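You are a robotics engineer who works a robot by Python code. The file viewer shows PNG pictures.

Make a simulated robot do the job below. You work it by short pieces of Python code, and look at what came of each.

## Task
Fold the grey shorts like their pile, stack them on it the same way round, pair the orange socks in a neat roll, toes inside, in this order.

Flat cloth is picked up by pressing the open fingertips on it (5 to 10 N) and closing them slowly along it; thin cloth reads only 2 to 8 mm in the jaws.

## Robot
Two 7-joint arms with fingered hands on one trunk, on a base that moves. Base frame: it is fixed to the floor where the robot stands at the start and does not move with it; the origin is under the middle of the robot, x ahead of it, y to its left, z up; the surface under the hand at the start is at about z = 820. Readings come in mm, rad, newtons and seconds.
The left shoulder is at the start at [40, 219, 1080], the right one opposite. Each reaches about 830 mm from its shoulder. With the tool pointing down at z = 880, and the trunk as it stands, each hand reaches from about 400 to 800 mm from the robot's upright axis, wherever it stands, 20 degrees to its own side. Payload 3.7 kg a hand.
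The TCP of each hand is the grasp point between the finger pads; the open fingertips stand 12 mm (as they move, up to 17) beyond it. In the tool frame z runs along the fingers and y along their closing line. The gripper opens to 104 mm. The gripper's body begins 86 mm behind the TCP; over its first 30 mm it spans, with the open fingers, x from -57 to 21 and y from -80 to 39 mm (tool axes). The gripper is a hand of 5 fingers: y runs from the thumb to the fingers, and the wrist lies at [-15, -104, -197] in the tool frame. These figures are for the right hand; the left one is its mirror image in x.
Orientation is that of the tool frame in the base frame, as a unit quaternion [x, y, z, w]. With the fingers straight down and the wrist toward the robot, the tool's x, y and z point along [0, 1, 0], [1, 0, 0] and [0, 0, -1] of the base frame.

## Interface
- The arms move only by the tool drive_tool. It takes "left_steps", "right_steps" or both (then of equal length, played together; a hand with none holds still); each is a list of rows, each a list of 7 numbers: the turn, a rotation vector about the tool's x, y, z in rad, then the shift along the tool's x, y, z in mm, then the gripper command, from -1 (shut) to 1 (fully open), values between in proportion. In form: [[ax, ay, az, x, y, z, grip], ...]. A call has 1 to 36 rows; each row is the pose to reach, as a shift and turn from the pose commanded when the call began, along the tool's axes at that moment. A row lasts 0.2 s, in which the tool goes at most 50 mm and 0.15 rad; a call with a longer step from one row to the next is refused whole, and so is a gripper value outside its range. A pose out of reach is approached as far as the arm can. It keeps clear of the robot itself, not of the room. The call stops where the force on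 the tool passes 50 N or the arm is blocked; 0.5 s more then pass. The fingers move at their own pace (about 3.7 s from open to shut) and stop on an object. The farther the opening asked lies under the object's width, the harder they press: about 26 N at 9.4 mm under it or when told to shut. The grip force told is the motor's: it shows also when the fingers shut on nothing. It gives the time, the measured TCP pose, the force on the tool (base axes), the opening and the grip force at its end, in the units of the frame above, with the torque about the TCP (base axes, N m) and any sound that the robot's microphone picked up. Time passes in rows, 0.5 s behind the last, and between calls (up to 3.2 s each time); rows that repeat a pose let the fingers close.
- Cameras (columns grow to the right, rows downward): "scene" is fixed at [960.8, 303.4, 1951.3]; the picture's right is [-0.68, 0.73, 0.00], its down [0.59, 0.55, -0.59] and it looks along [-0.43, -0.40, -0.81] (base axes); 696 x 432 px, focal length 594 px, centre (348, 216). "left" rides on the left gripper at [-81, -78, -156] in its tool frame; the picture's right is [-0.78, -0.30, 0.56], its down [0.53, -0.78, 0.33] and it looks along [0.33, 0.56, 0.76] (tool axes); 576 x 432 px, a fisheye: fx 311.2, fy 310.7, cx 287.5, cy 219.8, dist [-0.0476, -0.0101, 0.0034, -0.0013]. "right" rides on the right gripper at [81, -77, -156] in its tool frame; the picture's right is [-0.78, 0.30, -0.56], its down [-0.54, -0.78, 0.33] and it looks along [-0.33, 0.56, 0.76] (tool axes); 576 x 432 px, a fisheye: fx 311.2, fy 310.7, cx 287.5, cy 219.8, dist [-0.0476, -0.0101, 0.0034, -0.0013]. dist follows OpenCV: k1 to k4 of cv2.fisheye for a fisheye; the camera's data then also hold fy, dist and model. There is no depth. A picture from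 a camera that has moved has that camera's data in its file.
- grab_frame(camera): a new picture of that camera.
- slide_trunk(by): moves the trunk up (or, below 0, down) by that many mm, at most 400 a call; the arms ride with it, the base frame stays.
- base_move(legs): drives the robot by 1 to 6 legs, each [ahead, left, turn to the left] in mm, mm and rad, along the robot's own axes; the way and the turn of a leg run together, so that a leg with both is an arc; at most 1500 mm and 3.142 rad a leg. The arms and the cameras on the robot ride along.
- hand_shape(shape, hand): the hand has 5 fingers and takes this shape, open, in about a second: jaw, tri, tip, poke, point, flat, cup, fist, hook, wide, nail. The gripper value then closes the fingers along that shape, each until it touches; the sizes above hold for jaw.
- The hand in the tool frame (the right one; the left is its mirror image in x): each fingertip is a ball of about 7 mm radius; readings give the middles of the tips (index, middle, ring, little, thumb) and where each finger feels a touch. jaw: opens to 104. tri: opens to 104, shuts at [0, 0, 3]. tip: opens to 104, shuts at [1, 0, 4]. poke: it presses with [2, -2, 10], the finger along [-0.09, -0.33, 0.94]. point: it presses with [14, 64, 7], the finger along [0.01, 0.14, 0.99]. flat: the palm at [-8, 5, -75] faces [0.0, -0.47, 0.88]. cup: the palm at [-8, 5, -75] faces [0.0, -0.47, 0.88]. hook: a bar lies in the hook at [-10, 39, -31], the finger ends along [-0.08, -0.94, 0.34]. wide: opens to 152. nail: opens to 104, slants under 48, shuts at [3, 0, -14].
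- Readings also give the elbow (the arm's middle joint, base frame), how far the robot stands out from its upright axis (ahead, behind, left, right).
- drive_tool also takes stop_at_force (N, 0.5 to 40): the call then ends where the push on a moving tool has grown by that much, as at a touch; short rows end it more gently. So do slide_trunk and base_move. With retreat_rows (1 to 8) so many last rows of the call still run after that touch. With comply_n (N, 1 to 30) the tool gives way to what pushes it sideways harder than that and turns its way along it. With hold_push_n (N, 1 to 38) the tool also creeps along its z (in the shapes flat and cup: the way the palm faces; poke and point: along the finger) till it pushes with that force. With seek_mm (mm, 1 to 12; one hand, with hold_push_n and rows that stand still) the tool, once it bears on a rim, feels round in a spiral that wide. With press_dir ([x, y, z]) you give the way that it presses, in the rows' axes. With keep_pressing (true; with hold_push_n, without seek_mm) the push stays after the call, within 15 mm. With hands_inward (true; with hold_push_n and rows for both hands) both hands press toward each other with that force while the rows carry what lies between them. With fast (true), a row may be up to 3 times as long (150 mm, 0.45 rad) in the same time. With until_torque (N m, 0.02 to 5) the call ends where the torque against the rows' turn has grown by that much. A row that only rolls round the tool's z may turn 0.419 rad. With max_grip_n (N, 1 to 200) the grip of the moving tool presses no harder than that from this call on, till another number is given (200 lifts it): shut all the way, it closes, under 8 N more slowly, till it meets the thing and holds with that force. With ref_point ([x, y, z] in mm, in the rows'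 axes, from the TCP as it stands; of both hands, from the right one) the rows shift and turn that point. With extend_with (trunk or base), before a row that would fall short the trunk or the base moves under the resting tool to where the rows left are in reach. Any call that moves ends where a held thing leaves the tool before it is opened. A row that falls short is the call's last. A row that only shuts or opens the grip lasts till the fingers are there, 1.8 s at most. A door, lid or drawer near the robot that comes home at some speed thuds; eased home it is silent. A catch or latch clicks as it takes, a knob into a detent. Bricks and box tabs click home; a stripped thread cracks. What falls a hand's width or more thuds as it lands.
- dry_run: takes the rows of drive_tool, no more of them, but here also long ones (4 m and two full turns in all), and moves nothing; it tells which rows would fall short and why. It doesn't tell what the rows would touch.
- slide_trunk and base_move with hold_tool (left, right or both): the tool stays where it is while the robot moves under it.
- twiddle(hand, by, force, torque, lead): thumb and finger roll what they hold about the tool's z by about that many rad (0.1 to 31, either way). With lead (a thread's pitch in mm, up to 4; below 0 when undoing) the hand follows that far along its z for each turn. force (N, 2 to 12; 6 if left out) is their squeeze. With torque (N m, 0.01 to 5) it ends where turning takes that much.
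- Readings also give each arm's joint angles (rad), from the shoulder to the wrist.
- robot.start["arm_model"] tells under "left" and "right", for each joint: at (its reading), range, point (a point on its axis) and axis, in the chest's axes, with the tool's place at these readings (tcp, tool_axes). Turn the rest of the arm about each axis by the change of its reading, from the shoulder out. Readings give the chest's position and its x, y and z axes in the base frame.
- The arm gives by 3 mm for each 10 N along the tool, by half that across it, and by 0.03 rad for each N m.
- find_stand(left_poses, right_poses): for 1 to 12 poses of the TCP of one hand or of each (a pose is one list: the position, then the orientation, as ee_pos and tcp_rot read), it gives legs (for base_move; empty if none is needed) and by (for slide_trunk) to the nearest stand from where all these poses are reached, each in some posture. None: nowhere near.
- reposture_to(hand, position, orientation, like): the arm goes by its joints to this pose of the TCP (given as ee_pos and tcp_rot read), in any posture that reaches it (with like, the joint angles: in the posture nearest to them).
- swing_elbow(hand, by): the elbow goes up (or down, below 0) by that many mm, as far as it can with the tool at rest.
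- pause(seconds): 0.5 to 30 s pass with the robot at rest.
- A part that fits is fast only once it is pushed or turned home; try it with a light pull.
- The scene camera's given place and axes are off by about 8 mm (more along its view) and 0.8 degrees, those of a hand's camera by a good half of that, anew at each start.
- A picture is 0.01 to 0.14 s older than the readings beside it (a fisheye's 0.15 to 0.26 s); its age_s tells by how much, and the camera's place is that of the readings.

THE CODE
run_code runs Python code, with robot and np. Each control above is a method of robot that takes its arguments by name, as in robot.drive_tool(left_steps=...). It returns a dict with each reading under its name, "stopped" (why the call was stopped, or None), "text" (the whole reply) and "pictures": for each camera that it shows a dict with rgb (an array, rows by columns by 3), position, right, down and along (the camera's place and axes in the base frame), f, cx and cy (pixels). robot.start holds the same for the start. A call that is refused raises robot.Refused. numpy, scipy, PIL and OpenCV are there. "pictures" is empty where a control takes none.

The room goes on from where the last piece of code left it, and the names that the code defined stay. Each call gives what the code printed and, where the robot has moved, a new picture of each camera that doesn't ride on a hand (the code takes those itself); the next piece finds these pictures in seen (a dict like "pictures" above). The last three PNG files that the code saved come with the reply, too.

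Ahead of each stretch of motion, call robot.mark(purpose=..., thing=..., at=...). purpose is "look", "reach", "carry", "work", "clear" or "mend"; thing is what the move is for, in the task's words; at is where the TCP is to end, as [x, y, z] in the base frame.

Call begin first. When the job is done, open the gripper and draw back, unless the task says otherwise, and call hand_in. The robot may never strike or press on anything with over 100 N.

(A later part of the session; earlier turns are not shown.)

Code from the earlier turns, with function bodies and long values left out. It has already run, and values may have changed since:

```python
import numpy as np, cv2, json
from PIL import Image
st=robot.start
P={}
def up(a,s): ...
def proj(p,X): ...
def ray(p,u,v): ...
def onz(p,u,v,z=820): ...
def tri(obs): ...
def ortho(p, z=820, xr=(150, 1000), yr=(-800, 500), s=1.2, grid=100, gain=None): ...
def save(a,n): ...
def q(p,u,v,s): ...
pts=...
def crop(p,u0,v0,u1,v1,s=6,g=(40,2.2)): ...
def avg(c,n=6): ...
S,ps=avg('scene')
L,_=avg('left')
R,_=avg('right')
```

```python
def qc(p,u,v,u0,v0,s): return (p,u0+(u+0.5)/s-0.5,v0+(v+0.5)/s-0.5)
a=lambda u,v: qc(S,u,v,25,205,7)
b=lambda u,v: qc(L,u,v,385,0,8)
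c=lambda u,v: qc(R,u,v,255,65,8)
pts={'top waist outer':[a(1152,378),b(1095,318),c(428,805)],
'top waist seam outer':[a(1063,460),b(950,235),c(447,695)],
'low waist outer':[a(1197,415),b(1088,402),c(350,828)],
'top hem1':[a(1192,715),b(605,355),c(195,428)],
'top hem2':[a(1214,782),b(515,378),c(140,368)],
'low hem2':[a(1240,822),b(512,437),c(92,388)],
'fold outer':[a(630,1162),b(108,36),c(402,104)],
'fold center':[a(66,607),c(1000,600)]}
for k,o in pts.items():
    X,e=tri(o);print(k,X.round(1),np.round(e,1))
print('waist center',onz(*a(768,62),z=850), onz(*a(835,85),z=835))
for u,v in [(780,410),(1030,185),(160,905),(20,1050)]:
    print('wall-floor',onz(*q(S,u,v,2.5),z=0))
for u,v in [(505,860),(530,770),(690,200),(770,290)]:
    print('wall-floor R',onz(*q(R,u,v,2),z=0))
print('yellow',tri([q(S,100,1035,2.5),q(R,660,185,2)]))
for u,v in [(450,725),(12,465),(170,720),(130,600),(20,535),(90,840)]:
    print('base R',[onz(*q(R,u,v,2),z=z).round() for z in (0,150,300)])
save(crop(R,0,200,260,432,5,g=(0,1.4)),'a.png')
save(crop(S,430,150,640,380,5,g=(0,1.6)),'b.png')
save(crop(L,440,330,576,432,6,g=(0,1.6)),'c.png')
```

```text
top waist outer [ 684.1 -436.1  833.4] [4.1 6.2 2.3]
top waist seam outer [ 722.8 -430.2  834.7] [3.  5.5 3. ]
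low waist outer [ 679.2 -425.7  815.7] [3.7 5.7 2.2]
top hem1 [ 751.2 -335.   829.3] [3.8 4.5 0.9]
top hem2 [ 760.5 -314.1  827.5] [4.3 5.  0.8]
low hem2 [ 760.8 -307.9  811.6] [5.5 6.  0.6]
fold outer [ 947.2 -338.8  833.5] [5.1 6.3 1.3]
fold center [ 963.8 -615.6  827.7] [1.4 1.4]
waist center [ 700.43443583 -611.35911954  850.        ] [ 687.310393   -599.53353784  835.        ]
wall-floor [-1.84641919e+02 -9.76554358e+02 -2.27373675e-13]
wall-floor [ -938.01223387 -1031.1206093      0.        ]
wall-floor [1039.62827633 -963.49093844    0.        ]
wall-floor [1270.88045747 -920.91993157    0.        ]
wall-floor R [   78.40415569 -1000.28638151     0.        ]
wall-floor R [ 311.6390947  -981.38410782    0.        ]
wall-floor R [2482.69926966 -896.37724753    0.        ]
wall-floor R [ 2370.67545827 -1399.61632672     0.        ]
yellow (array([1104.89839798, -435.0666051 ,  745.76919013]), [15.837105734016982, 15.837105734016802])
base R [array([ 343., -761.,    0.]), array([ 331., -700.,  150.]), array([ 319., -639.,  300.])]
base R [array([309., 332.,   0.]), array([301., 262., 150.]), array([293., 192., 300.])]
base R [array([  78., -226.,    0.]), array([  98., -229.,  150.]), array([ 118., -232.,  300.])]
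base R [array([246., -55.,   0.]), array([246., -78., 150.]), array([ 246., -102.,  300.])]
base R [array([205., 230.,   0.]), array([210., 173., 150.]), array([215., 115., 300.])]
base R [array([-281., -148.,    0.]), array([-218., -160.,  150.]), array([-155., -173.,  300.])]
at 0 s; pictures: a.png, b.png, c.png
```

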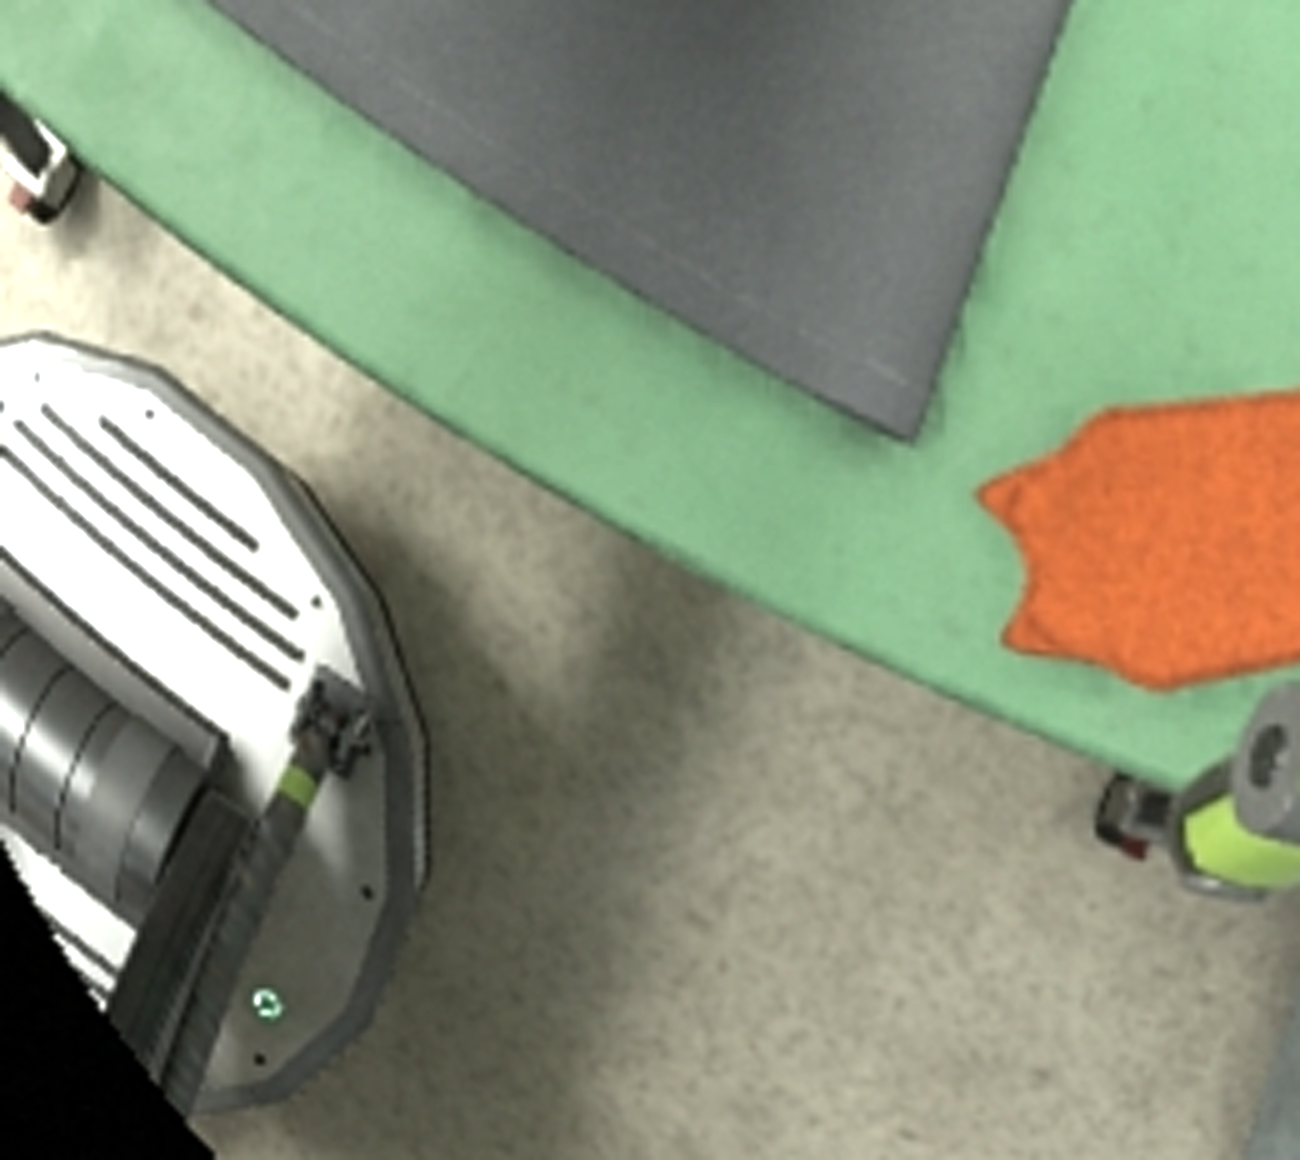

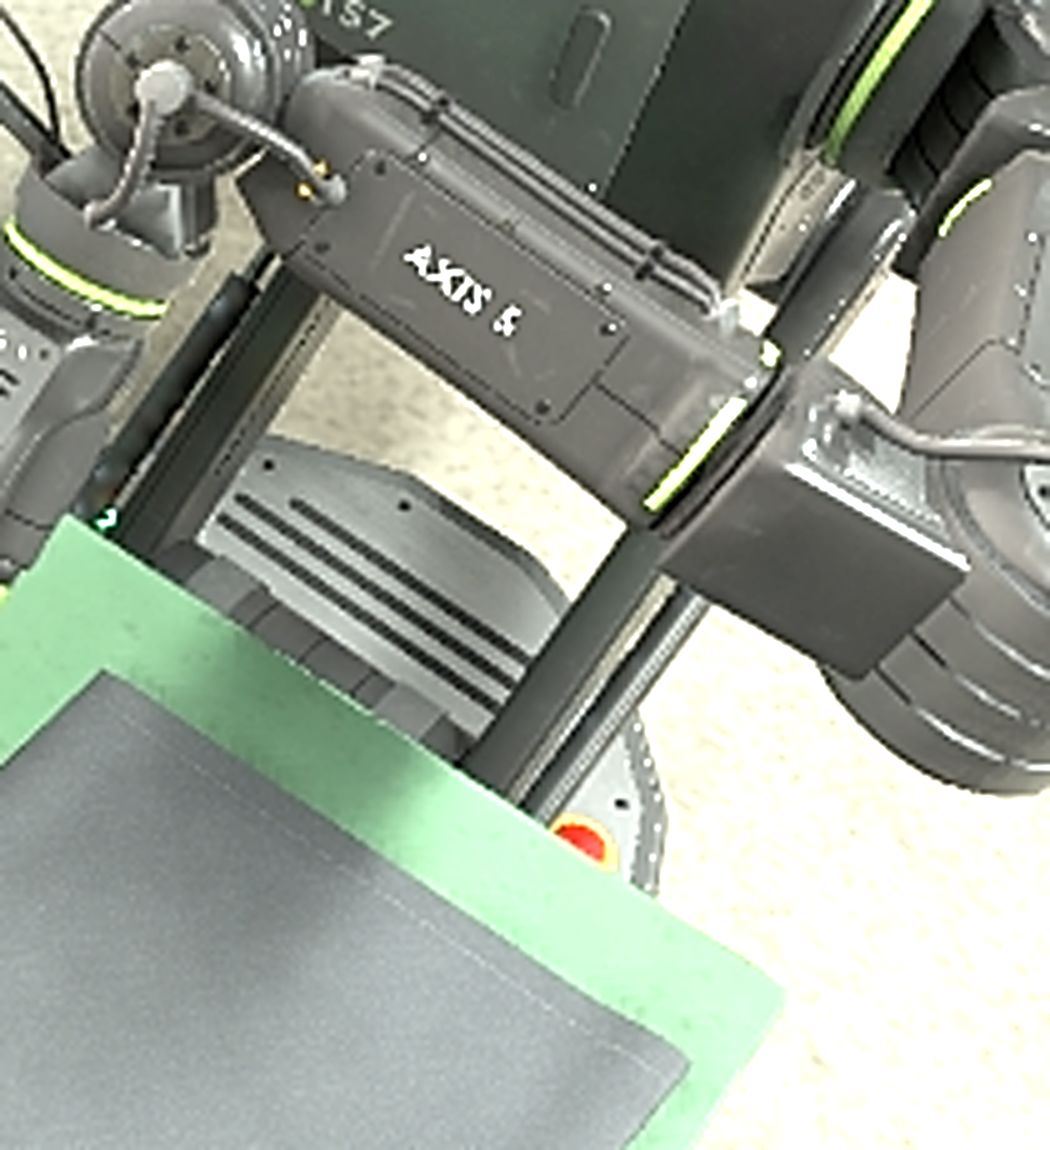

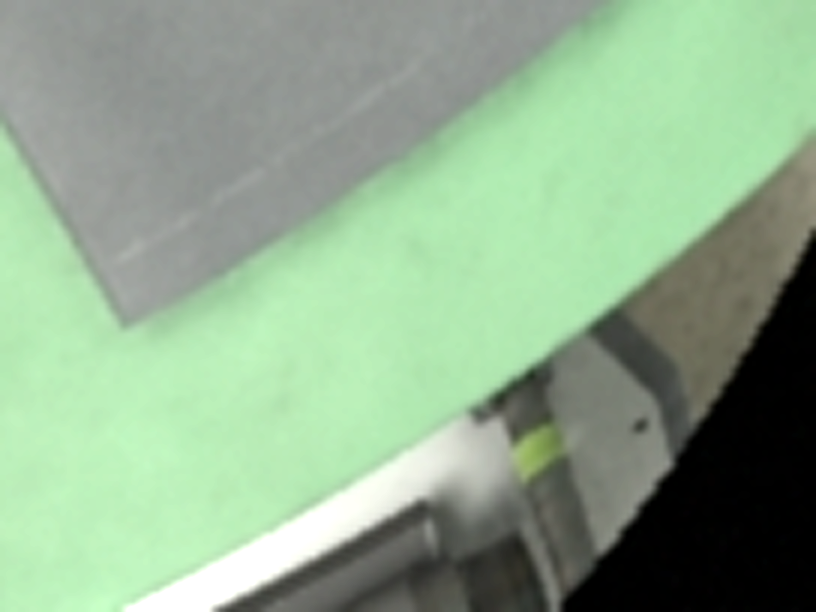

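```python
from scipy.spatial.transform import Rotation as Ro, Slerp
from scipy.optimize import least_squares
AM=st['arm_model']
def fk(h,qq):
    m=AM[h]; Rm=np.eye(3); t=np.zeros(3); pts=[]
    for i in range(7):
        ax=np.array(m['axis'][i]);ax=ax/np.linalg.norm(ax); p=np.array(m['point'][i])
        pts.append(Rm@p+t)
        Ri=Ro.from_rotvec(ax*(qq[i]-m['at'][i])).as_matrix()
        t=Rm@(p-Ri@p)+t; Rm=Rm@Ri
    return Rm@np.array(m['tcp'])+t, Rm@np.array(m['tool_axes']).T, np.array(pts)
def ik(h,pos,Rt,q0,chest=(1,-1.6,1079),yaw=0,w=3.0):
    Rc=Ro.from_euler('z',yaw).as_matrix()
    p=Rc.T@(np.array(pos)-np.array(chest)); Rl=Rc.T@Rt
    rg=np.array(AM[h]['range'])
    q0=np.clip(q0,rg[:,0]+.03,rg[:,1]-.03)
    def f(x):
        a,b,_=fk(h,x)
        return np.r_[a-p,300*Ro.from_matrix(b@Rl.T).as_rotvec(),w*(x-q0)]
    s=least_squares(f,q0,bounds=(rg[:,0]+.02,rg[:,1]-.02),max_nfev=60)
    e=f(s.x); pts=fk(h,s.x)[2]@Rc.T+np.array(chest)
    return s.x,np.linalg.norm(e[:3]),np.linalg.norm(e[3:6])/300,pts
R0=np.array([[0,1,0],[1,0,0],[0,0,-1.]]).T
def ori(yaw=0,pitch=0,roll=0):
    # yaw: deg, direction of tool y (fingers side) from +x toward +y ; pitch: deg, fingers (tool z) tip toward +tool y ; roll about tool y
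    return Ro.from_euler('z',yaw,degrees=True).as_matrix()@R0@Ro.from_euler('x',-pitch,degrees=True).as_matrix()@Ro.from_euler('y',roll,degrees=True).as_matrix()
print(ori(0,30).round(2))
cur=dict(st)
def pose(h,r=None):
    r=r or cur
    return np.array(r[h+'_ee_pos'],float),Ro.from_quat(r[h+'_tcp_rot']).as_matrix()
def rows(h,way,base=None):
    p0,R_=base or pose(h)
    return [list(Ro.from_matrix(R_.T@Rw).as_rotvec())+list(R_.T@(np.array(pw)-p0))+[float(g)] for pw,Rw,g in way]
for h in ('left','right'):
    a,b,pt=fk(h,AM[h]['at']); print(h,np.linalg.norm(np.diff(pt,axis=0),axis=1).round(), (b.T@(pt[-2]-a)).round(),(b.T@(pt[-1]-a)).round())
r=robot.dry_run(right_steps=rows('right',[((370,-300,830),ori(90),0)]),left_steps=rows('left',[((800,-170,830),ori(-90),0)]))
print(r['text'])
print(r.keys())
```

```text
[[ 0.    0.87  0.5 ]
 [ 1.    0.    0.  ]
 [ 0.    0.5  -0.87]]
left [ 69.  95. 223.  96. 199.  55.] [  15. -104. -197.] [  15.  -71. -153.]
right [ 69.  95. 223.  96. 199.  55.] [ -15. -104. -197.] [ -15.  -71. -153.]
left hand would fall short: row 1 (row 1: the arm is stretched; short by 179.0 mm and 0.663 rad; no clear posture reaches the last pose from here; it does with the base 300.0 mm ahead and 0.0 to the left; with extend_with the robot looks for a place from which the rows are in reach)
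right hand would fall short: row 1 (row 1: joint 7 at its end (1 is at the shoulder); short by 168.0 mm and 0.977 rad; another posture of the arm reaches the last pose; with extend_with the robot looks for a place from which the rows are in reach)
left fingertips at the last pose, as now bent (base frame): [[794.0, -227.0, 829.0], [811.0, -228.0, 828.0], [828.0, -229.0, 832.0], [843.0, -226.0, 851.0], [799.0, -110.0, 829.0]]
right fingertips at the last pose, as now bent (base frame): [[363.0, -241.0, 828.0], [380.0, -240.0, 827.0], [397.0, -240.0, 831.0], [412.0, -242.0, 850.0], [369.0, -358.0, 829.0]]
dict_keys(['stopped', 'text', 'left hand would fall short', 'right hand would fall short', 'left fingertips at the last pose, as now bent (base frame)', 'right fingertips at the last pose, as now bent (base frame)', 'pictures'])
at 0 s; pictures: scene
```

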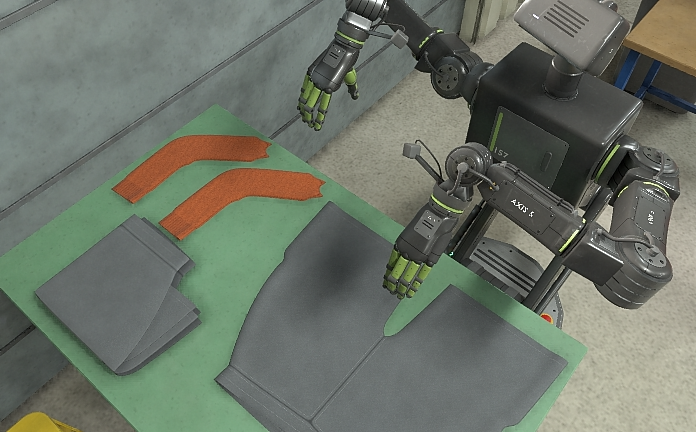

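```python
def onplane(p,u,v,n,d):
    r_=ray(p,u,v); n=np.array(n,float); return p['position']+r_*(d-n@p['position'])/(n@r_)
# chest top front corners (symmetrical about y=0)
for z in (1120,1150,1180):
    print(z,[onz(*q(S,u,v,2.5),z=z).round() for u,v in [(1200,195),(1500,362),(1605,258),(1310,105)]])
for x in (80,100,120):
    print(x,[onplane(*q(S,u,v,2.5),(1,0,0),x).round() for u,v in [(1200,195),(1165,355),(1500,362),(1440,505)]])
# left rail and strut
for y in (130,160,190):
    print('y',y,[onplane(*q(S,u,v,2.5),(0,1,0),y).round() for u,v in [(1310,765),(1385,650),(1345,785),(1420,680),(1520,480)]])
for z in (150,250):
    print('base',[onz(*q(S,u,v,2.5),z=z).round() for u,v in [(1210,592),(1280,612),(1345,655),(1400,745),(1407,800)]])
for y in (-130,-160,-190):
    print('R y',y,[onplane(*q(R,u,v,2),(0,1,0),y).round() for u,v in [(132,685),(110,740),(75,830),(85,730),(45,810)]])
```

```text
1120 [array([  65., -153., 1120.]), array([  65.,  125., 1120.]), array([ -95.,  131., 1120.]), array([ -99., -151., 1120.])]
1150 [array([  97., -136., 1150.]), array([  98.,  132., 1150.]), array([ -57.,  137., 1150.]), array([ -61., -135., 1150.])]
1180 [array([ 129., -120., 1180.]), array([ 130.,  138., 1180.]), array([ -19.,  143., 1180.]), array([ -23., -118., 1180.])]
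80 [array([  80., -145., 1134.]), array([  80., -143.,  945.]), array([  80.,  128., 1134.]), array([ 80., 136., 965.])]
100 [array([ 100., -135., 1153.]), array([ 100., -133.,  968.]), array([ 100.,  132., 1152.]), array([100., 140., 988.])]
120 [array([ 120., -125., 1171.]), array([ 120., -123.,  991.]), array([ 120.,  136., 1171.]), array([ 120.,  144., 1010.])]
y 130 [array([ 36., 130., 429.]), array([-46., 130., 581.]), array([-278.,  130.,  -74.]), array([-416.,  130.,   64.]), array([-298.,  130.,  645.])]
y 160 [array([196., 160., 693.]), array([128., 160., 818.]), array([-63., 160., 276.]), array([-178.,  160.,  391.]), array([-81., 160., 871.])]
y 190 [array([356., 190., 956.]), array([ 302.,  190., 1055.]), array([151., 190., 627.]), array([ 61., 190., 717.]), array([ 137.,  190., 1097.])]
base [array([-276., -166.,  150.]), array([-316.,  -71.,  150.]), array([-317.,   38.,  150.]), array([-244.,  171.,  150.]), array([-178.,  222.,  150.])]
base [array([-207., -140.,  250.]), array([-245.,  -50.,  250.]), array([-246.,   53.,  250.]), array([-177.,  179.,  250.]), array([-115.,  226.,  250.])]
R y -130 [array([  99., -130.,   10.]), array([ -29., -130.,   29.]), array([-211., -130.,  166.]), array([  46., -130.,  407.]), array([ -55., -130.,  543.])]
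R y -160 [array([ 135., -160.,  317.]), array([  39., -160.,  330.]), array([ -99., -160.,  434.]), array([  95., -160.,  615.]), array([  19., -160.,  718.])]
R y -190 [array([ 171., -190.,  623.]), array([ 106., -190.,  632.]), array([  13., -190.,  702.]), array([ 144., -190.,  824.]), array([  92., -190.,  893.])]
at 0 s; pictures: none, as the robot has not moved
```

```python
def segd(a,b,c,d):
    t=np.linspace(0,1,9)[:,None]
    A=a+(b-a)*t; B=c+(d-c)*t
    return np.min(np.linalg.norm(A[:,None]-B[None],axis=2))
def caps(h,pts,p,Rt):
    sx=1 if h=='right' else -1
    T=lambda v: p+Rt@np.array([v[0]*sx,v[1],v[2]])
    return [(pts[1],pts[3],60),(pts[3],pts[5],52),(pts[5],T((-15,-30,-100)),48),(T((-18,20,-80)),T((-18,20,-15)),42),(T((81,-77,-156)),T((81,-77,-156)),25)]
def clear(cl,cr): return min(segd(a,b,c,d)-r1-r2 for a,b,r1 in cl for c,d,r2 in cr)
def bodyclear(cs,base,cz=1079):
    Rc=Ro.from_euler('z',base[2]).as_matrix(); o=np.array([base[0],base[1],cz]); m=1e9
    for a,b,r_ in cs[1:]:
        X=(a+(b-a)*np.linspace(0,1,7)[:,None]-o)@Rc
        for lo,hi in (((-90,-140,-130),(95,140,75)),((-60,-100,75),(110,100,330)),((-50,-170,-800),(60,170,0))):
            dd=np.linalg.norm(np.maximum(np.maximum(np.array(lo)-X,X-np.array(hi)),0),axis=1).min()-r_
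            m=min(m,dd)
    return m
def margin(h,x):
    rg=np.array(AM[h]['range']); return np.min(np.minimum(x-rg[:,0],rg[:,1]-x))
def follow(h,way,q0,base,cz=1079):
    out=[];x=np.array(q0)
    for p,Rt in way:
        x,e,ea,pts=ik(h,p,Rt,x,chest=(base[0]+5,base[1],cz),yaw=base[2])
        out.append((x,e,ea,pts,caps(h,pts,np.array(p,float),Rt)))
    return out
qL=np.array(cur['left_joint angles']);qR=np.array(cur['right_joint angles'])
def test(base,wl,wr,cz=1079,ql=None,qr=None,v=False):
    A=follow('left',wl,qL if ql is None else ql,base,cz);B=follow('right',wr,qR if qr is None else qr,base,cz)
    res=[]
    for a_,b_ in zip(A,B):
        res.append((a_[1]+300*a_[2],b_[1]+300*b_[2],margin('left',a_[0]),margin('right',b_[0]),clear(a_[4],b_[4]),min(bodyclear(a_[4],base,cz),bodyclear(b_[4],base,cz))))
        if v: print(np.round(res[-1],2),a_[0].round(2),b_[0].round(2),a_[3][3].round(),b_[3][3].round())
    return np.array(res),A,B
import time
t=time.time()
for base in [(150,-150,0),(150,-100,-0.2),(120,0,-0.4),(100,50,-0.6),(100,100,-0.7)]:
  for yr in (90,-90):
    wl=[((640,-90,950),ori(-45)),((800,-185,830),ori(-90,0,0)),((800,-100,985),ori(-90))]
    wr=[((350,-320,950),ori(yr/2)),((372,-320,830),ori(yr)),((370,-110,1110),ori(yr))]
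    print(base,yr); test(base,wl,wr,v=True)
print(time.time()-t)
```

```text
(150, -150, 0) 90
[1.0000e-01 1.2970e+02 6.5000e-01 2.0000e-02 2.1525e+02 2.1700e+00] [ 1.59  0.68 -1.37  1.87  1.38 -1.18  0.44] [-0.19  1.81  0.63  2.49 -1.07  1.08 -2.92] [ 454.  254. 1088.] [ 226. -673. 1161.]
[3.3550e+01 2.8430e+01 1.1000e-01 2.0000e-02 2.4472e+02 8.6760e+01] [ 1.45 -0.18 -1.11  0.14  1.7  -1.3  -1.36] [-0.6   2.55 -0.06  2.49 -2.53 -0.27 -2.54] [ 502.   -3. 1052.] [ 358. -546. 1286.]
[2.4170e+01 1.0761e+02 1.0000e-01 2.0000e-02 3.8820e+01 4.0000e+00] [ 1.7  -0.05 -1.06  0.13  1.72 -1.6  -1.33] [-0.01  2.55  0.81  2.35 -2.84 -0.64 -1.  ] [ 506.   38. 1131.] [ 210. -533. 1351.]
(150, -150, 0) -90
[1.0000e-01 1.1593e+02 6.5000e-01 2.0000e-02 1.6003e+02 2.7710e+01] [ 1.59  0.68 -1.37  1.87  1.38 -1.18  0.44] [-0.92  2.55  1.56  2.49 -1.12  1.89 -0.52] [ 454.  254. 1088.] [ 412. -529. 1245.]
[3.3550e+01 8.9020e+01 1.1000e-01 2.0000e-02 1.6846e+02 6.5600e+01] [ 1.45 -0.18 -1.11  0.14  1.7  -1.3  -1.36] [-1.13  2.55  1.03  2.49 -1.38  1.63  0.19] [ 502.   -3. 1052.] [ 445. -531. 1187.]
[2.4170e+01 2.6272e+02 1.0000e-01 2.0000e-02 5.8540e+01 3.4330e+01] [ 1.7  -0.05 -1.06  0.13  1.72 -1.6  -1.33] [-0.56  2.55  1.57  2.18 -0.58  1.83 -0.02] [ 506.   38. 1131.] [ 338. -529. 1313.]
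(150, -100, -0.2) 90
[8.0000e-02 7.0100e+01 5.2000e-01 2.0000e-02 2.1525e+02 4.0270e+01] [ 1.63  0.81 -1.42  2.    1.32 -1.21  0.65] [-1.13  1.76  1.54  2.49 -1.22  1.15 -2.98] [ 508.  275. 1097.] [ 158. -637. 1113.]
[1.6700e+00 1.2200e+01 2.8000e-01 2.0000e-02 2.8499e+02 1.3497e+02] [ 1.42  0.02 -1.11  0.32  1.68 -1.29 -1.2 ] [-0.63  2.55  0.02  2.4  -2.84 -0.37 -2.34] [ 544.   35. 1039.] [ 282. -529. 1281.]
[8.0000e-02 1.0134e+02 4.5000e-01 2.0000e-02 1.0171e+02 1.8510e+01] [ 1.61  0.27 -1.08  0.58  1.73 -1.56 -1.03] [-0.07  2.55  0.83  2.3  -2.84 -0.75 -1.16] [ 554.  113. 1102.] [ 150. -490. 1349.]
(150, -100, -0.2) -90
[8.0000e-02 9.7400e+01 5.2000e-01 2.0000e-02 1.6003e+02 5.3050e+01] [ 1.63  0.81 -1.42  2.    1.32 -1.21  0.65] [-1.01  2.55  1.54  2.49 -1.34  1.89 -0.72] [ 508.  275. 1097.] [ 345. -525. 1226.]
[1.6700e+00 7.1250e+01 2.8000e-01 2.0000e-02 2.1212e+02 9.8940e+01] [ 1.42  0.02 -1.11  0.32  1.68 -1.29 -1.2 ] [-1.13  2.55  1.01  2.49 -1.54  1.65  0.02] [ 544.   35. 1039.] [ 363. -531. 1186.]
[8.0000e-02 2.4788e+02 4.5000e-01 2.0000e-02 1.1804e+02 1.3910e+01] [ 1.61  0.27 -1.08  0.58  1.73 -1.56 -1.03] [-0.49  2.55  1.57  2.22 -0.64  1.81 -0.23] [ 554.  113. 1102.] [ 245. -504. 1322.]
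(120, 0, -0.4) 90
[7.0000e-02 9.1790e+01 6.2000e-01 2.0000e-02 2.1525e+02 1.4862e+02] [ 1.66  0.76 -1.46  1.9   1.24 -1.25  0.8 ] [-1.13  1.88  1.41  2.46 -1.44  1.05 -2.98] [ 549.  283. 1103.] [  57. -529. 1126.]
[2.1600e+01 6.7360e+01 1.1000e-01 2.0000e-02 3.0565e+02 2.2256e+02] [ 1.45  0.02 -1.08  0.15  1.66 -1.2  -1.18] [-0.77  2.55  0.04  2.02 -2.84 -0.7  -2.51] [ 534.   54. 1051.] [ 188. -455. 1256.]
[1.4000e-01 1.1206e+02 3.6000e-01 2.0000e-02 1.4414e+02 9.3650e+01] [ 1.65  0.26 -1.07  0.4   1.67 -1.5  -1.01] [-0.17  2.55  0.69  2.16 -2.84 -0.95 -1.48] [ 557.  126. 1114.] [  66. -393. 1344.]
(120, 0, -0.4) -90
[7.0000e-02 3.1920e+01 6.2000e-01 2.0000e-02 1.6003e+02 1.1569e+02] [ 1.66  0.76 -1.46  1.9   1.24 -1.25  0.8 ] [-0.42  2.45  0.67  2.49 -1.66  1.16 -1.2 ] [ 549.  283. 1103.] [ 108. -439. 1304.]
[2.1600e+01 2.5560e+01 1.1000e-01 2.0000e-02 2.2792e+02 1.5491e+02] [ 1.45  0.02 -1.08  0.15  1.66 -1.2  -1.18] [-1.13  2.55  0.92  2.34 -1.77  1.62 -0.3 ] [ 534.   54. 1051.] [ 243. -465. 1185.]
[1.4000e-01 1.9360e+02 3.6000e-01 2.0000e-02 1.5336e+02 4.6160e+01] [ 1.65  0.26 -1.07  0.4   1.67 -1.5  -1.01] [-0.61  2.55  1.57  2.18 -0.9   1.87 -0.47] [ 557.  126. 1114.] [ 157. -424. 1306.]
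(100, 50, -0.6) 90
[7.0000e-02 1.4965e+02 6.1000e-01 2.0000e-02 2.1525e+02 1.8476e+02] [ 1.68  0.9  -1.48  1.9   1.21 -1.28  0.87] [-1.13  2.16  1.29  2.29 -1.56  0.89 -2.98] [ 570.  285. 1104.] [  17. -460. 1157.]
[1.7620e+01 1.4076e+02 1.1000e-01 2.0000e-02 3.1802e+02 2.3767e+02] [ 1.45  0.18 -1.07  0.15  1.65 -1.18 -1.14] [-0.92  2.55  0.21  1.81 -2.84 -0.82 -2.58] [ 543.   65. 1051.] [  99. -421. 1226.]
[1.4000e-01 1.6346e+02 5.0000e-01 2.0000e-02 1.7203e+02 1.5481e+02] [ 1.62  0.47 -1.08  0.53  1.65 -1.48 -0.91] [-0.31  2.55  0.73  2.06 -2.84 -1.01 -1.66] [ 573.  152. 1104.] [ 1.000e+00 -3.440e+02  1.333e+03]
(100, 50, -0.6) -90
[7.0000e-02 1.8000e-01 6.1000e-01 4.0000e-02 1.6003e+02 1.5369e+02] [ 1.68  0.9  -1.48  1.9   1.21 -1.28  0.87] [-0.57  2.52  0.71  2.32 -1.79  1.02 -1.34] [ 570.  285. 1104.] [  46. -383. 1295.]
[1.7620e+01 6.4040e+01 1.1000e-01 2.0000e-02 2.4225e+02 1.9576e+02] [ 1.45  0.18 -1.07  0.15  1.65 -1.18 -1.14] [-1.13  2.55  0.95  2.16 -1.87  1.5  -0.64] [ 543.   65. 1051.] [ 129. -429. 1185.]
[1.4000e-01 2.0568e+02 5.0000e-01 2.0000e-02 1.7940e+02 6.5490e+01] [ 1.62  0.47 -1.08  0.53  1.65 -1.48 -0.91] [-0.67  2.55  1.57  2.16 -1.09  1.8  -0.7 ] [ 573.  152. 1104.] [  64. -381. 1295.]
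(100, 100, -0.7) 90
[6.0000e-02 7.4000e+01 6.5000e-01 2.0000e-02 2.1525e+02 2.4705e+02] [ 1.69  0.89 -1.5   1.87  1.18 -1.31  0.94] [-0.61  2.55  0.22  1.82 -2.84 -0.74 -1.86] [ 591.  285. 1106.] [  10. -332. 1287.]
[2.1270e+01 1.8149e+02 1.1000e-01 2.0000e-02 3.1830e+02 2.4150e+02] [ 1.45  0.22 -1.08  0.15  1.65 -1.15 -1.09] [-0.98  2.55  0.26  1.67 -2.84 -0.91 -2.64] [ 549.   82. 1051.] [  60. -374. 1211.]
[1.4000e-01 1.8564e+02 5.2000e-01 2.0000e-02 1.9808e+02 1.7870e+02] [ 1.62  0.52 -1.09  0.56  1.64 -1.44 -0.84] [-0.36  2.55  0.7   1.98 -2.84 -1.09 -1.78] [ 585.  169. 1104.] [ -28. -290. 1327.]
(100, 100, -0.7) -90
[6.0000e-02 1.5000e-01 6.5000e-01 3.0000e-02 1.6003e+02 1.8755e+02] [ 1.69  0.89 -1.5   1.87  1.18 -1.31  0.94] [-0.64  2.54  0.7   2.16 -1.78  0.91 -1.55] [ 591.  285. 1106.] [  18. -332. 1286.]
[2.1270e+01 7.2900e+01 1.1000e-01 2.0000e-02 2.4830e+02 2.1649e+02] [ 1.45  0.22 -1.08  0.15  1.65 -1.15 -1.09] [-1.13  2.55  0.94  2.06 -1.93  1.4  -0.81] [ 549.   82. 1051.] [  81. -379. 1185.]
[1.4000e-01 1.8969e+02 5.2000e-01 2.0000e-02 1.9857e+02 8.3880e+01] [ 1.62  0.52 -1.09  0.56  1.64 -1.44 -0.84] [-0.73  2.55  1.57  2.13 -1.21  1.79 -0.83] [ 585.  169. 1104.] [  30. -332. 1284.]
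2.7379000186920166
at 0 s; pictures: none, as the robot has not moved
```

```python
rng=np.random.default_rng(0)
# faster FK with analytic jacobian
MD={}
for h in AM:
    ax=np.array(AM[h]['axis']);ax/=np.linalg.norm(ax,axis=1)[:,None]
    K=np.array([[[0,-a[2],a[1]],[a[2],0,-a[0]],[-a[1],a[0],0]] for a in ax])
    U,_,Vt=np.linalg.svd(np.array(AM[h]['tool_axes']).T)
    MD[h]=(ax,K,K@K,np.array(AM[h]['point']),np.array(AM[h]['at']),np.array(AM[h]['tcp']),U@Vt,np.array(AM[h]['range']))
I3=np.eye(3)
def fkj(h,x):
    ax,K,K2,pt,at,tcp,TA,rg=MD[h]; Rm=I3;t=np.zeros(3);Pp=np.zeros((7,3));Ax=np.zeros((7,3))
    d=x-at; Rs=I3+np.sin(d)[:,None,None]*K+(1-np.cos(d))[:,None,None]*K2
    for i in range(7):
        Pp[i]=Rm@pt[i]+t;Ax[i]=Rm@ax[i]
        Rm=Rm@Rs[i]; t=Pp[i]-Rm@pt[i]
    p=Rm@tcp+t
    return p,Rm@TA,Pp,np.vstack([np.cross(Ax,p-Pp).T,300*Ax.T])
def ik(h,pos,Rt,q0,chest=(1,-1.6,1079),yaw=0,it=40,ns=0.15):
    c_,s_=np.cos(yaw),np.sin(yaw);Rc=np.array([[c_,-s_,0],[s_,c_,0],[0,0,1]])
    p=Rc.T@(np.array(pos)-np.array(chest)); Rl=Rc.T@Rt; rg=MD[h][7]
    x=np.array(q0,float); lo,hi=rg[:,0]+.02,rg[:,1]-.02
    for k in range(it):
        a,b,pts,J=fkj(h,x)
        e=np.r_[p-a,300*cv2.Rodrigues(Rl@b.T)[0].ravel()]
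        n=np.linalg.norm(e); 
        if n>80: e=e*80/n
        g=np.maximum(0,0.5-(x-lo))-np.maximum(0,0.5-(hi-x))
        g=g*ns*(k<it-6)
        Jm=J.copy()
        for _ in range(2):
            Ji=Jm.T@np.linalg.inv(Jm@Jm.T+(15**2)*np.eye(6))
            dx=Ji@e+(g-Ji@(Jm@g))
            bad=((x<=lo+1e-6)&(dx<0))|((x>=hi-1e-6)&(dx>0))
            if not bad.any(): break
            Jm[:,bad]=0; g=g*(~bad)
        x=np.clip(x+dx,lo,hi)
    a,b,pts,J=fkj(h,x)
    return x,np.linalg.norm(p-a),np.linalg.norm(cv2.Rodrigues(Rl@b.T)[0]),pts@Rc.T+np.array(chest)
def allik(h,p,Rt,base,cz=1079,n=25):
    rg=MD[h][7];out=[]
    for _ in range(n):
        x,e,ea,pts=ik(h,p,Rt,rng.uniform(rg[:,0],rg[:,1]),chest=(base[0]+5,base[1],cz),yaw=base[2],it=60)
        if e<2 and ea<.02 and not any(np.abs(x-o[0]).max()<.6 for o in out): out.append((x,pts))
    return out
for p,y_ in [((450,-250,830),0),((450,-250,830),45),((450,-250,830),90),((450,-250,830),-45),((370,-310,830),90),((300,-150,830),90)]:
  for cz in (1079,1200):
    print(p,y_,cz)
    for x,pts in allik('right',p,ori(y_),(0,0,0),cz): print('   ',x.round(2),round(margin('right',x),2),pts[3].round())
```

```text
(450, -250, 830) 0 1079
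    [ 0.53  0.92 -0.5   2.21 -2.45  1.55 -2.35] 0.3 [ 160. -463.  916.]
    [-0.86  2.25  0.47  2.21 -2.34  0.77 -1.51] 0.29 [ 211. -459. 1201.]
    [-0.86  2.24  0.48  2.21  0.8  -0.77  1.63] 0.29 [ 211. -460. 1201.]
    [ 1.23  1.19 -1.38  2.21  0.82 -1.23  1.13] 0.3 [ 175. -504. 1039.]
    [ 0.35  0.45 -0.09  2.21  0.41 -1.82  0.34] 0.18 [ 160. -354.  818.]
    [ 1.82  1.15 -2.06  2.21  0.85 -1.04  1.31] 0.3 [ 188. -499. 1108.]
(450, -250, 830) 0 1200
    [ 0.64  1.05 -1.07  2.05  0.48 -1.1   1.08] 0.46 [ 155. -484. 1069.]
    [ 0.08  0.08  0.11  2.05  0.13 -1.49 -0.06] 0.46 [  88. -246.  888.]
    [ 1.46  1.05 -2.07  2.05  0.46 -0.91  1.53] 0.46 [ 215. -484. 1173.]
    [ 1.42  1.06 -2.03  2.05 -2.68  0.91 -1.63] 0.18 [ 212. -485. 1168.]
(450, -250, 830) 45 1079
    [ 0.41  0.73 -0.12  1.99  1.13 -1.56 -0.27] 0.45 [ 157. -427.  870.]
    [ 2.11 -0.32  2.42  1.99  1.84  1.24  0.73] 0.08 [ 313. -130. 1224.]
    [-0.74  2.31  0.22  1.99 -0.77  0.18  2.57] 0.26 [ 204. -450. 1226.]
    [-0.81  2.17  0.37  1.99  1.94 -0.31 -0.22] 0.34 [ 191. -475. 1195.]
    [-0.71  2.51  0.04  1.99 -2.43 -0.17 -1.94] 0.06 [ 226. -404. 1262.]
    [ 1.83  1.23 -2.06  1.99  1.59 -0.67 -0.07] 0.51 [ 164. -511. 1102.]
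    [ 0.4   0.7  -0.1   1.99 -2.03  1.59  2.85] 0.15 [ 158. -421.  865.]
(450, -250, 830) 45 1200
    [ 0.61  1.1  -0.95  1.84 -1.89  0.79  2.94] 0.06 [ 145. -493. 1079.]
    [ 1.82  0.98 -2.54  1.84 -1.77  0.15 -2.98] 0.02 [ 230. -474. 1232.]
    [-1.12  2.55  0.11  1.83 -1.46 -0.28 -2.98] 0.02 [ 290. -394. 1298.]
    [ 0.17  0.4   0.06  1.84 -2.3   1.51  2.5 ] 0.5 [ 115. -343.  918.]
    [-1.13  2.49  0.17  1.84  1.75  0.22  0.04] 0.02 [ 282. -408. 1291.]
    [ 0.89  1.16 -1.31  1.84  1.3  -0.65 -0.14] 0.67 [ 161. -500. 1114.]
    [ 1.7  -0.35  2.35  1.84 -0.99 -1.31 -2.51] 0.05 [ 346. -123. 1226.]
    [ 0.19  0.25  0.18  1.84  0.73 -1.62 -0.76] 0.38 [ 123. -300.  904.]
(450, -250, 830) 90 1079
    [-0.98  2.31  0.48  1.64 -0.33  0.83  1.5 ] 0.17 [ 237. -446. 1188.]
    [ 0.73  0.83 -0.48  1.64  1.62 -1.65 -1.03] 0.36 [ 204. -446.  928.]
    [ 1.79  1.05 -2.05  1.64  2.31 -1.01 -1.3 ] 0.52 [ 215. -484. 1109.]
    [ 1.98 -0.26  2.33  1.64  1.42  1.54  0.39] 0.14 [ 334. -148. 1190.]
    [ 0.92  0.99 -0.83  1.64 -1.34  1.44  2.08] 0.56 [ 202. -474.  978.]
(450, -250, 830) 90 1200
    [ 0.51  0.72 -0.44  1.49 -1.7   1.53  1.88] 0.48 [ 181. -419.  997.]
    [ 1.63 -0.26  2.27  1.49  1.67  1.5   0.32] 0.14 [ 355. -151. 1207.]
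    [ 1.5   0.96 -2.05  1.49 -0.79  0.83  1.63] 0.51 [ 240. -467. 1178.]
    [ 0.84  0.95 -1.05  1.49 -1.34  1.19  1.86] 0.82 [ 198. -466. 1076.]
    [ 1.31  1.   -1.76  1.49  2.16 -0.92 -1.41] 0.7 [ 226. -473. 1149.]
    [ 1.61 -0.28  2.23  1.49 -1.44 -1.53 -2.82] 0.12 [ 354. -146. 1201.]
(450, -250, 830) -45 1079
    [ 1.72  0.88 -1.94  2.15 -2.19  1.62 -1.03] 0.37 [ 260. -449. 1106.]
    [-1.03  2.47  0.7   2.15 -2.04  1.3  -0.84] 0.09 [ 271. -404. 1200.]
    [-1.02  2.47  0.7   2.15  1.1  -1.3   2.3 ] 0.09 [ 271. -404. 1201.]
    [ 1.83  0.84 -2.08  2.15  0.99 -1.55  2.16] 0.37 [ 263. -442. 1130.]
    [ 0.39 -0.12 -0.03  2.15  2.52  1.98 -2.72] 0.02 [ 184. -178.  797.]
    [ 0.39 -0.21  0.02  2.15 -0.69 -1.93  0.34] 0.08 [ 182. -153.  801.]
(450, -250, 830) -45 1200
    [ 0.14  0.05 -0.14  1.99 -0.43 -1.7   0.79] 0.31 [ 110. -232.  890.]
    [ 1.5   0.77 -2.11  1.99 -2.43  1.45 -0.87] 0.43 [ 282. -426. 1175.]
    [ 0.13 -0.09 -0.04  1.99  2.6   1.62 -2.5 ] 0.26 [ 106. -187.  891.]
    [ 0.47  0.67 -0.8   1.99  0.16 -1.81  1.53] 0.2 [ 174. -404.  979.]
(370, -310, 830) 90 1079
    [ 0.39  1.15 -0.27  1.86  1.82 -1.55 -1.12] 0.46 [ 113. -505.  963.]
    [ 2.02 -0.14  2.27  1.86  1.31  1.53  0.11] 0.26 [ 334. -188. 1207.]
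    [-0.77  1.92  0.41  1.86  2.44 -0.95 -1.5 ] 0.38 [ 137. -513. 1150.]
    [-0.68  2.55 -0.22  1.86 -2.79 -0.82 -2.37] 0.02 [ 222. -399. 1271.]
    [ 1.84  1.38 -2.05  1.86 -0.94  1.11  1.82] 0.51 [ 121. -525. 1092.]
    [-0.64  2.15  0.09  1.86 -0.34  0.82  1.35] 0.42 [ 165. -482. 1209.]
    [ 1.2   1.39 -1.32  1.86 -1.05  1.22  1.89] 0.65 [ 116. -526. 1058.]
(370, -310, 830) 90 1200
    [ 0.15  0.86 -0.14  1.71  1.51 -1.57 -1.33] 0.44 [  96. -457.  998.]
    [-1.09  2.48 -0.06  1.71 -2.65 -0.68 -2.6 ] 0.06 [ 275. -412. 1299.]
    [ 1.64 -0.15  2.26  1.71  1.61  1.54  0.02] 0.26 [ 360. -187. 1210.]
    [ 0.94  1.28 -1.38  1.71 -1.11  1.    1.69] 0.8 [ 134. -516. 1141.]
    [-1.12  2.21  0.23  1.71 -0.14  0.63  1.03] 0.03 [ 225. -470. 1267.]
    [ 1.49  1.26 -2.06  1.71 -0.9   0.85  1.58] 0.51 [ 157. -514. 1183.]
    [ 0.16  0.87 -0.14  1.71 -1.62  1.56  1.81] 0.45 [  96. -458. 1000.]
(300, -150, 830) 90 1079
    [-0.85  2.21  0.48  2.33  2.18 -0.42 -0.9 ] 0.18 [ 203. -467. 1196.]
    [ 1.58  1.21 -1.79  2.33 -1.37  0.84  2.54] 0.18 [ 175. -507. 1077.]
    [-0.8   2.28  0.4   2.33 -0.81  0.36  2.1 ] 0.18 [ 209. -454. 1215.]
    [ 1.3   1.22 -1.49  2.33  1.72 -0.94 -0.57] 0.18 [ 169. -508. 1048.]
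    [ 0.77  1.13 -0.87  2.33  1.63 -1.18 -0.55] 0.18 [ 157. -498.  982.]
    [ 0.97  1.18 -1.11  2.33 -1.48  1.08  2.59] 0.18 [ 162. -504. 1010.]
    [-0.71  2.48  0.22  2.33 -0.05  0.25  1.4 ] 0.08 [ 224. -408. 1260.]
(300, -150, 830) 90 1200
    [ 0.89  1.12 -1.45  2.16  1.46 -0.79 -0.7 ] 0.35 [ 167. -495. 1106.]
    [ 0.05  0.65 -0.31  2.16  1.2  -1.51 -0.89] 0.35 [  76. -405.  946.]
    [ 1.41  1.08 -2.06  2.16  1.56 -0.53 -0.68] 0.35 [ 206. -489. 1166.]
    [ 0.29  0.95 -0.7   2.16 -1.8   1.15  2.36] 0.36 [ 115. -469. 1020.]
at 0 s; pictures: none, as the robot has not moved
```

```python
qN=np.array([0.9,1.1,-1.1,1.6,1.6,-1.1,-0.8])
def edge_x(y): return 280-0.036*y
def baseok(b):
    fr=b[0]+max(60*np.cos(b[2])+165*abs(np.sin(b[2])),0)
    return fr<edge_x(b[1])-35 and np.hypot(b[0]-310,b[1]-300)>320 and np.hypot(b[0]-340,b[1]+750)>320
def score(b,cz,wl,wr,ql=qN,qr=qN):
    res,A,B=test(b,wl,wr,cz,ql,qr)
    s=min(res[:,2].min(),res[:,3].min(),res[:,4].min()/150,res[:,5].min()/100)-res[:,:2].max()/20
    return s,res
def search(wl,wr,xs,ys,ps,czs,top=8):
    out=[]
    for x in xs:
      for y in ys:
        for p_ in ps:
          if not baseok((x,y,p_)): continue
          for cz in czs:
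            s,res=score((x,y,p_),cz,wl,wr); out.append((s,x,y,p_,cz,res))
    out.sort(key=lambda o:-o[0])
    for o in out[:top]: print(round(o[0],2),o[1:5],o[5].round(2).tolist())
t=time.time()
print('K0')
search([((797,-185,830),ori(-85))],[((372,-320,830),ori(90))],(90,130,170),(-350,-250,-150,-50,50),(0,-.2,-.4,-.6),(1079,1150))
print('K2')
search([((787,190,840),ori(-90,15))],[((352,300,840),ori(90,0))],(0,50,90,130),(50,150,250,350,450,550),(0,-.2,-.4,-.6),(1079,1150))
print(time.time()-t)
```

```text
K0
0.69 (90, -150, -0.6, 1150) [[0.0, 0.0, 0.82, 0.69, 286.21, 188.09]]
0.62 (90, -250, -0.6, 1150) [[0.0, 0.0, 0.82, 0.62, 227.57, 132.61]]
0.61 (90, -150, -0.6, 1079) [[0.0, 0.0, 0.76, 0.61, 262.63, 185.36]]
0.6 (90, -250, -0.6, 1079) [[0.0, 0.0, 0.71, 0.6, 192.51, 128.89]]
0.55 (90, -50, -0.6, 1150) [[0.0, 0.0, 0.55, 0.6, 309.85, 238.28]]
0.52 (90, -50, -0.6, 1079) [[0.0, 0.0, 0.69, 0.52, 309.85, 243.84]]
0.51 (90, -350, -0.4, 1079) [[0.0, 0.0, 0.54, 0.51, 138.02, 83.44]]
0.5 (90, -250, -0.4, 1150) [[0.0, 0.0, 0.5, 0.52, 223.82, 126.25]]
K2
-3.24 (90, 50, -0.2, 1150) [[64.21, 0.0, 0.02, 0.05, -4.91, 59.7]]
-5.22 (90, 50, -0.2, 1079) [[99.8, 0.0, 0.02, 0.03, -34.75, 56.23]]
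-5.95 (0, 150, -0.6, 1079) [[115.0, 119.36, 0.02, 0.02, 20.11, 89.08]]
-7.8 (90, 50, -0.4, 1150) [[0.69, 156.34, 0.12, 0.02, 50.28, 46.6]]
-8.63 (0, 450, -0.4, 1079) [[180.51, 0.0, 0.4, 0.64, 130.42, 218.01]]
-8.68 (50, 50, -0.4, 1079) [[172.27, 88.87, 0.02, 0.02, -10.31, 82.19]]
-9.56 (0, 150, -0.2, 1150) [[197.69, 0.0, 0.78, 0.32, 67.69, 132.93]]
-9.8 (0, 150, -0.2, 1079) [[202.33, 0.0, 0.8, 0.31, 57.18, 131.1]]
1.9163522720336914
at 0 s; pictures: none, as the robot has not moved
```

```python
print(onz(*qc(R,45,222,0,200,5),z=0), onz(*qc(R,1110,840,0,200,5),z=0))
def baseok(b):
    fr=b[0]+max(60*np.cos(b[2])+165*abs(np.sin(b[2])),0)
    return fr<edge_x(b[1])-40 and np.hypot(b[0]-305,b[1]-300)>325 and np.hypot(b[0]-340,b[1]+750)>325
for yr,ro in ((85,0),(75,-10),(85,-15)):
    print('K0',yr,ro)
    search([((372,-320,830),ori(-90))],[((797,-185,830),ori(yr,0,ro))],(60,90,120,150),(-550,-500,-450,-400,-350,-300),(0,.2,.4,.6,.8),(1079,1150),top=4)
print(ori(85,0,-15).round(2))
for yr,pr,ro,pl in ((90,0,0,0),(85,-15,-15,15),(85,-15,-25,20)):
    print('K2',yr,pr,ro,pl)
    search([((352,300,840),ori(-90,pl))],[((787,190,840),ori(yr,pr,ro))],(60,90,120,150),(-200,-150,-100,-50,0,50),(0,.2,.4,.6,.8),(1079,1150),top=4)
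```

```text
[278.88856729 289.23293856   0.        ] [ 314.54038917 -756.27941185    0.        ]
K0 85 0
0.51 (90, -450, 0.8, 1079) [[0.0, 0.0, 0.51, 0.51, 129.52, 154.82]]
0.48 (90, -350, 0.6, 1079) [[0.0, 0.0, 0.48, 0.54, 93.06, 106.31]]
0.43 (120, -300, 0.4, 1079) [[0.0, 0.0, 0.43, 0.59, 83.27, 59.7]]
0.43 (90, -400, 0.8, 1150) [[0.0, 0.0, 0.43, 0.66, 147.57, 136.29]]
K0 75 -10
0.63 (90, -400, 0.6, 1150) [[0.0, 0.0, 0.63, 0.68, 145.38, 138.12]]
0.61 (90, -400, 0.6, 1079) [[0.0, 0.0, 0.61, 0.79, 123.61, 134.54]]
0.56 (90, -300, 0.4, 1150) [[0.0, 0.0, 0.56, 0.67, 109.38, 92.36]]
0.54 (90, -500, 0.8, 1079) [[0.0, 0.0, 0.54, 0.67, 154.75, 190.09]]
K0 85 -15
0.63 (90, -400, 0.6, 1150) [[0.0, 0.0, 0.63, 0.7, 146.3, 138.12]]
0.61 (90, -400, 0.6, 1079) [[0.0, 0.0, 0.61, 0.81, 124.91, 134.54]]
0.56 (90, -300, 0.4, 1150) [[0.0, 0.0, 0.56, 0.68, 109.36, 92.36]]
0.56 (90, -500, 0.8, 1150) [[0.0, 0.0, 0.6, 0.56, 170.79, 198.34]]
[[-0.96  0.09  0.26]
 [ 0.08  1.   -0.02]
 [-0.26  0.   -0.97]]
K2 90 0 0 0
0.55 (90, 50, 0.6, 1150) [[0.0, 0.0, 0.62, 0.55, 305.82, 216.82]]
0.53 (90, 50, 0.6, 1079) [[0.0, 0.0, 0.53, 0.67, 295.42, 215.62]]
0.53 (60, 50, 0.8, 1150) [[0.0, 0.0, 0.53, 0.66, 296.18, 215.4]]
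0.49 (60, 50, 0.8, 1079) [[0.0, 0.0, 0.49, 0.74, 278.9, 231.41]]
K2 85 -15 -15 15
0.63 (90, 50, 0.6, 1150) [[0.0, 0.0, 0.63, 0.89, 266.48, 240.81]]
0.6 (60, 50, 0.6, 1150) [[0.0, 0.0, 0.6, 0.62, 266.48, 238.71]]
0.57 (90, 50, 0.6, 1079) [[0.0, 0.0, 0.57, 0.75, 266.48, 236.92]]
0.54 (60, 50, 0.6, 1079) [[0.0, 0.0, 0.54, 0.71, 266.48, 248.5]]
K2 85 -15 -25 20
0.65 (90, 50, 0.4, 1150) [[0.0, 0.0, 0.71, 0.65, 249.33, 232.03]]
0.62 (90, 50, 0.6, 1150) [[0.0, 0.0, 0.62, 0.97, 249.33, 242.07]]
0.61 (90, 50, 0.4, 1079) [[0.0, 0.0, 0.61, 0.68, 249.33, 222.77]]
0.59 (60, 50, 0.6, 1150) [[0.0, 0.0, 0.59, 0.9, 249.33, 238.74]]
at 0 s; pictures: none, as the robot has not moved
```

```python
save(ortho(R,z=822,xr=(300,860),yr=(-460,60),s=2.2,gain=(30,1.8),grid=50),'a.png')
save(ortho(L,z=822,xr=(300,860),yr=(-360,160),s=2.2,gain=(30,1.8),grid=50),'b.png')
save(ortho(S,z=822,xr=(300,860),yr=(-460,60),s=2.2,gain=(30,1.8),grid=50),'c.png')
```

```text
at 0 s; pictures: a.png, b.png, c.png
```

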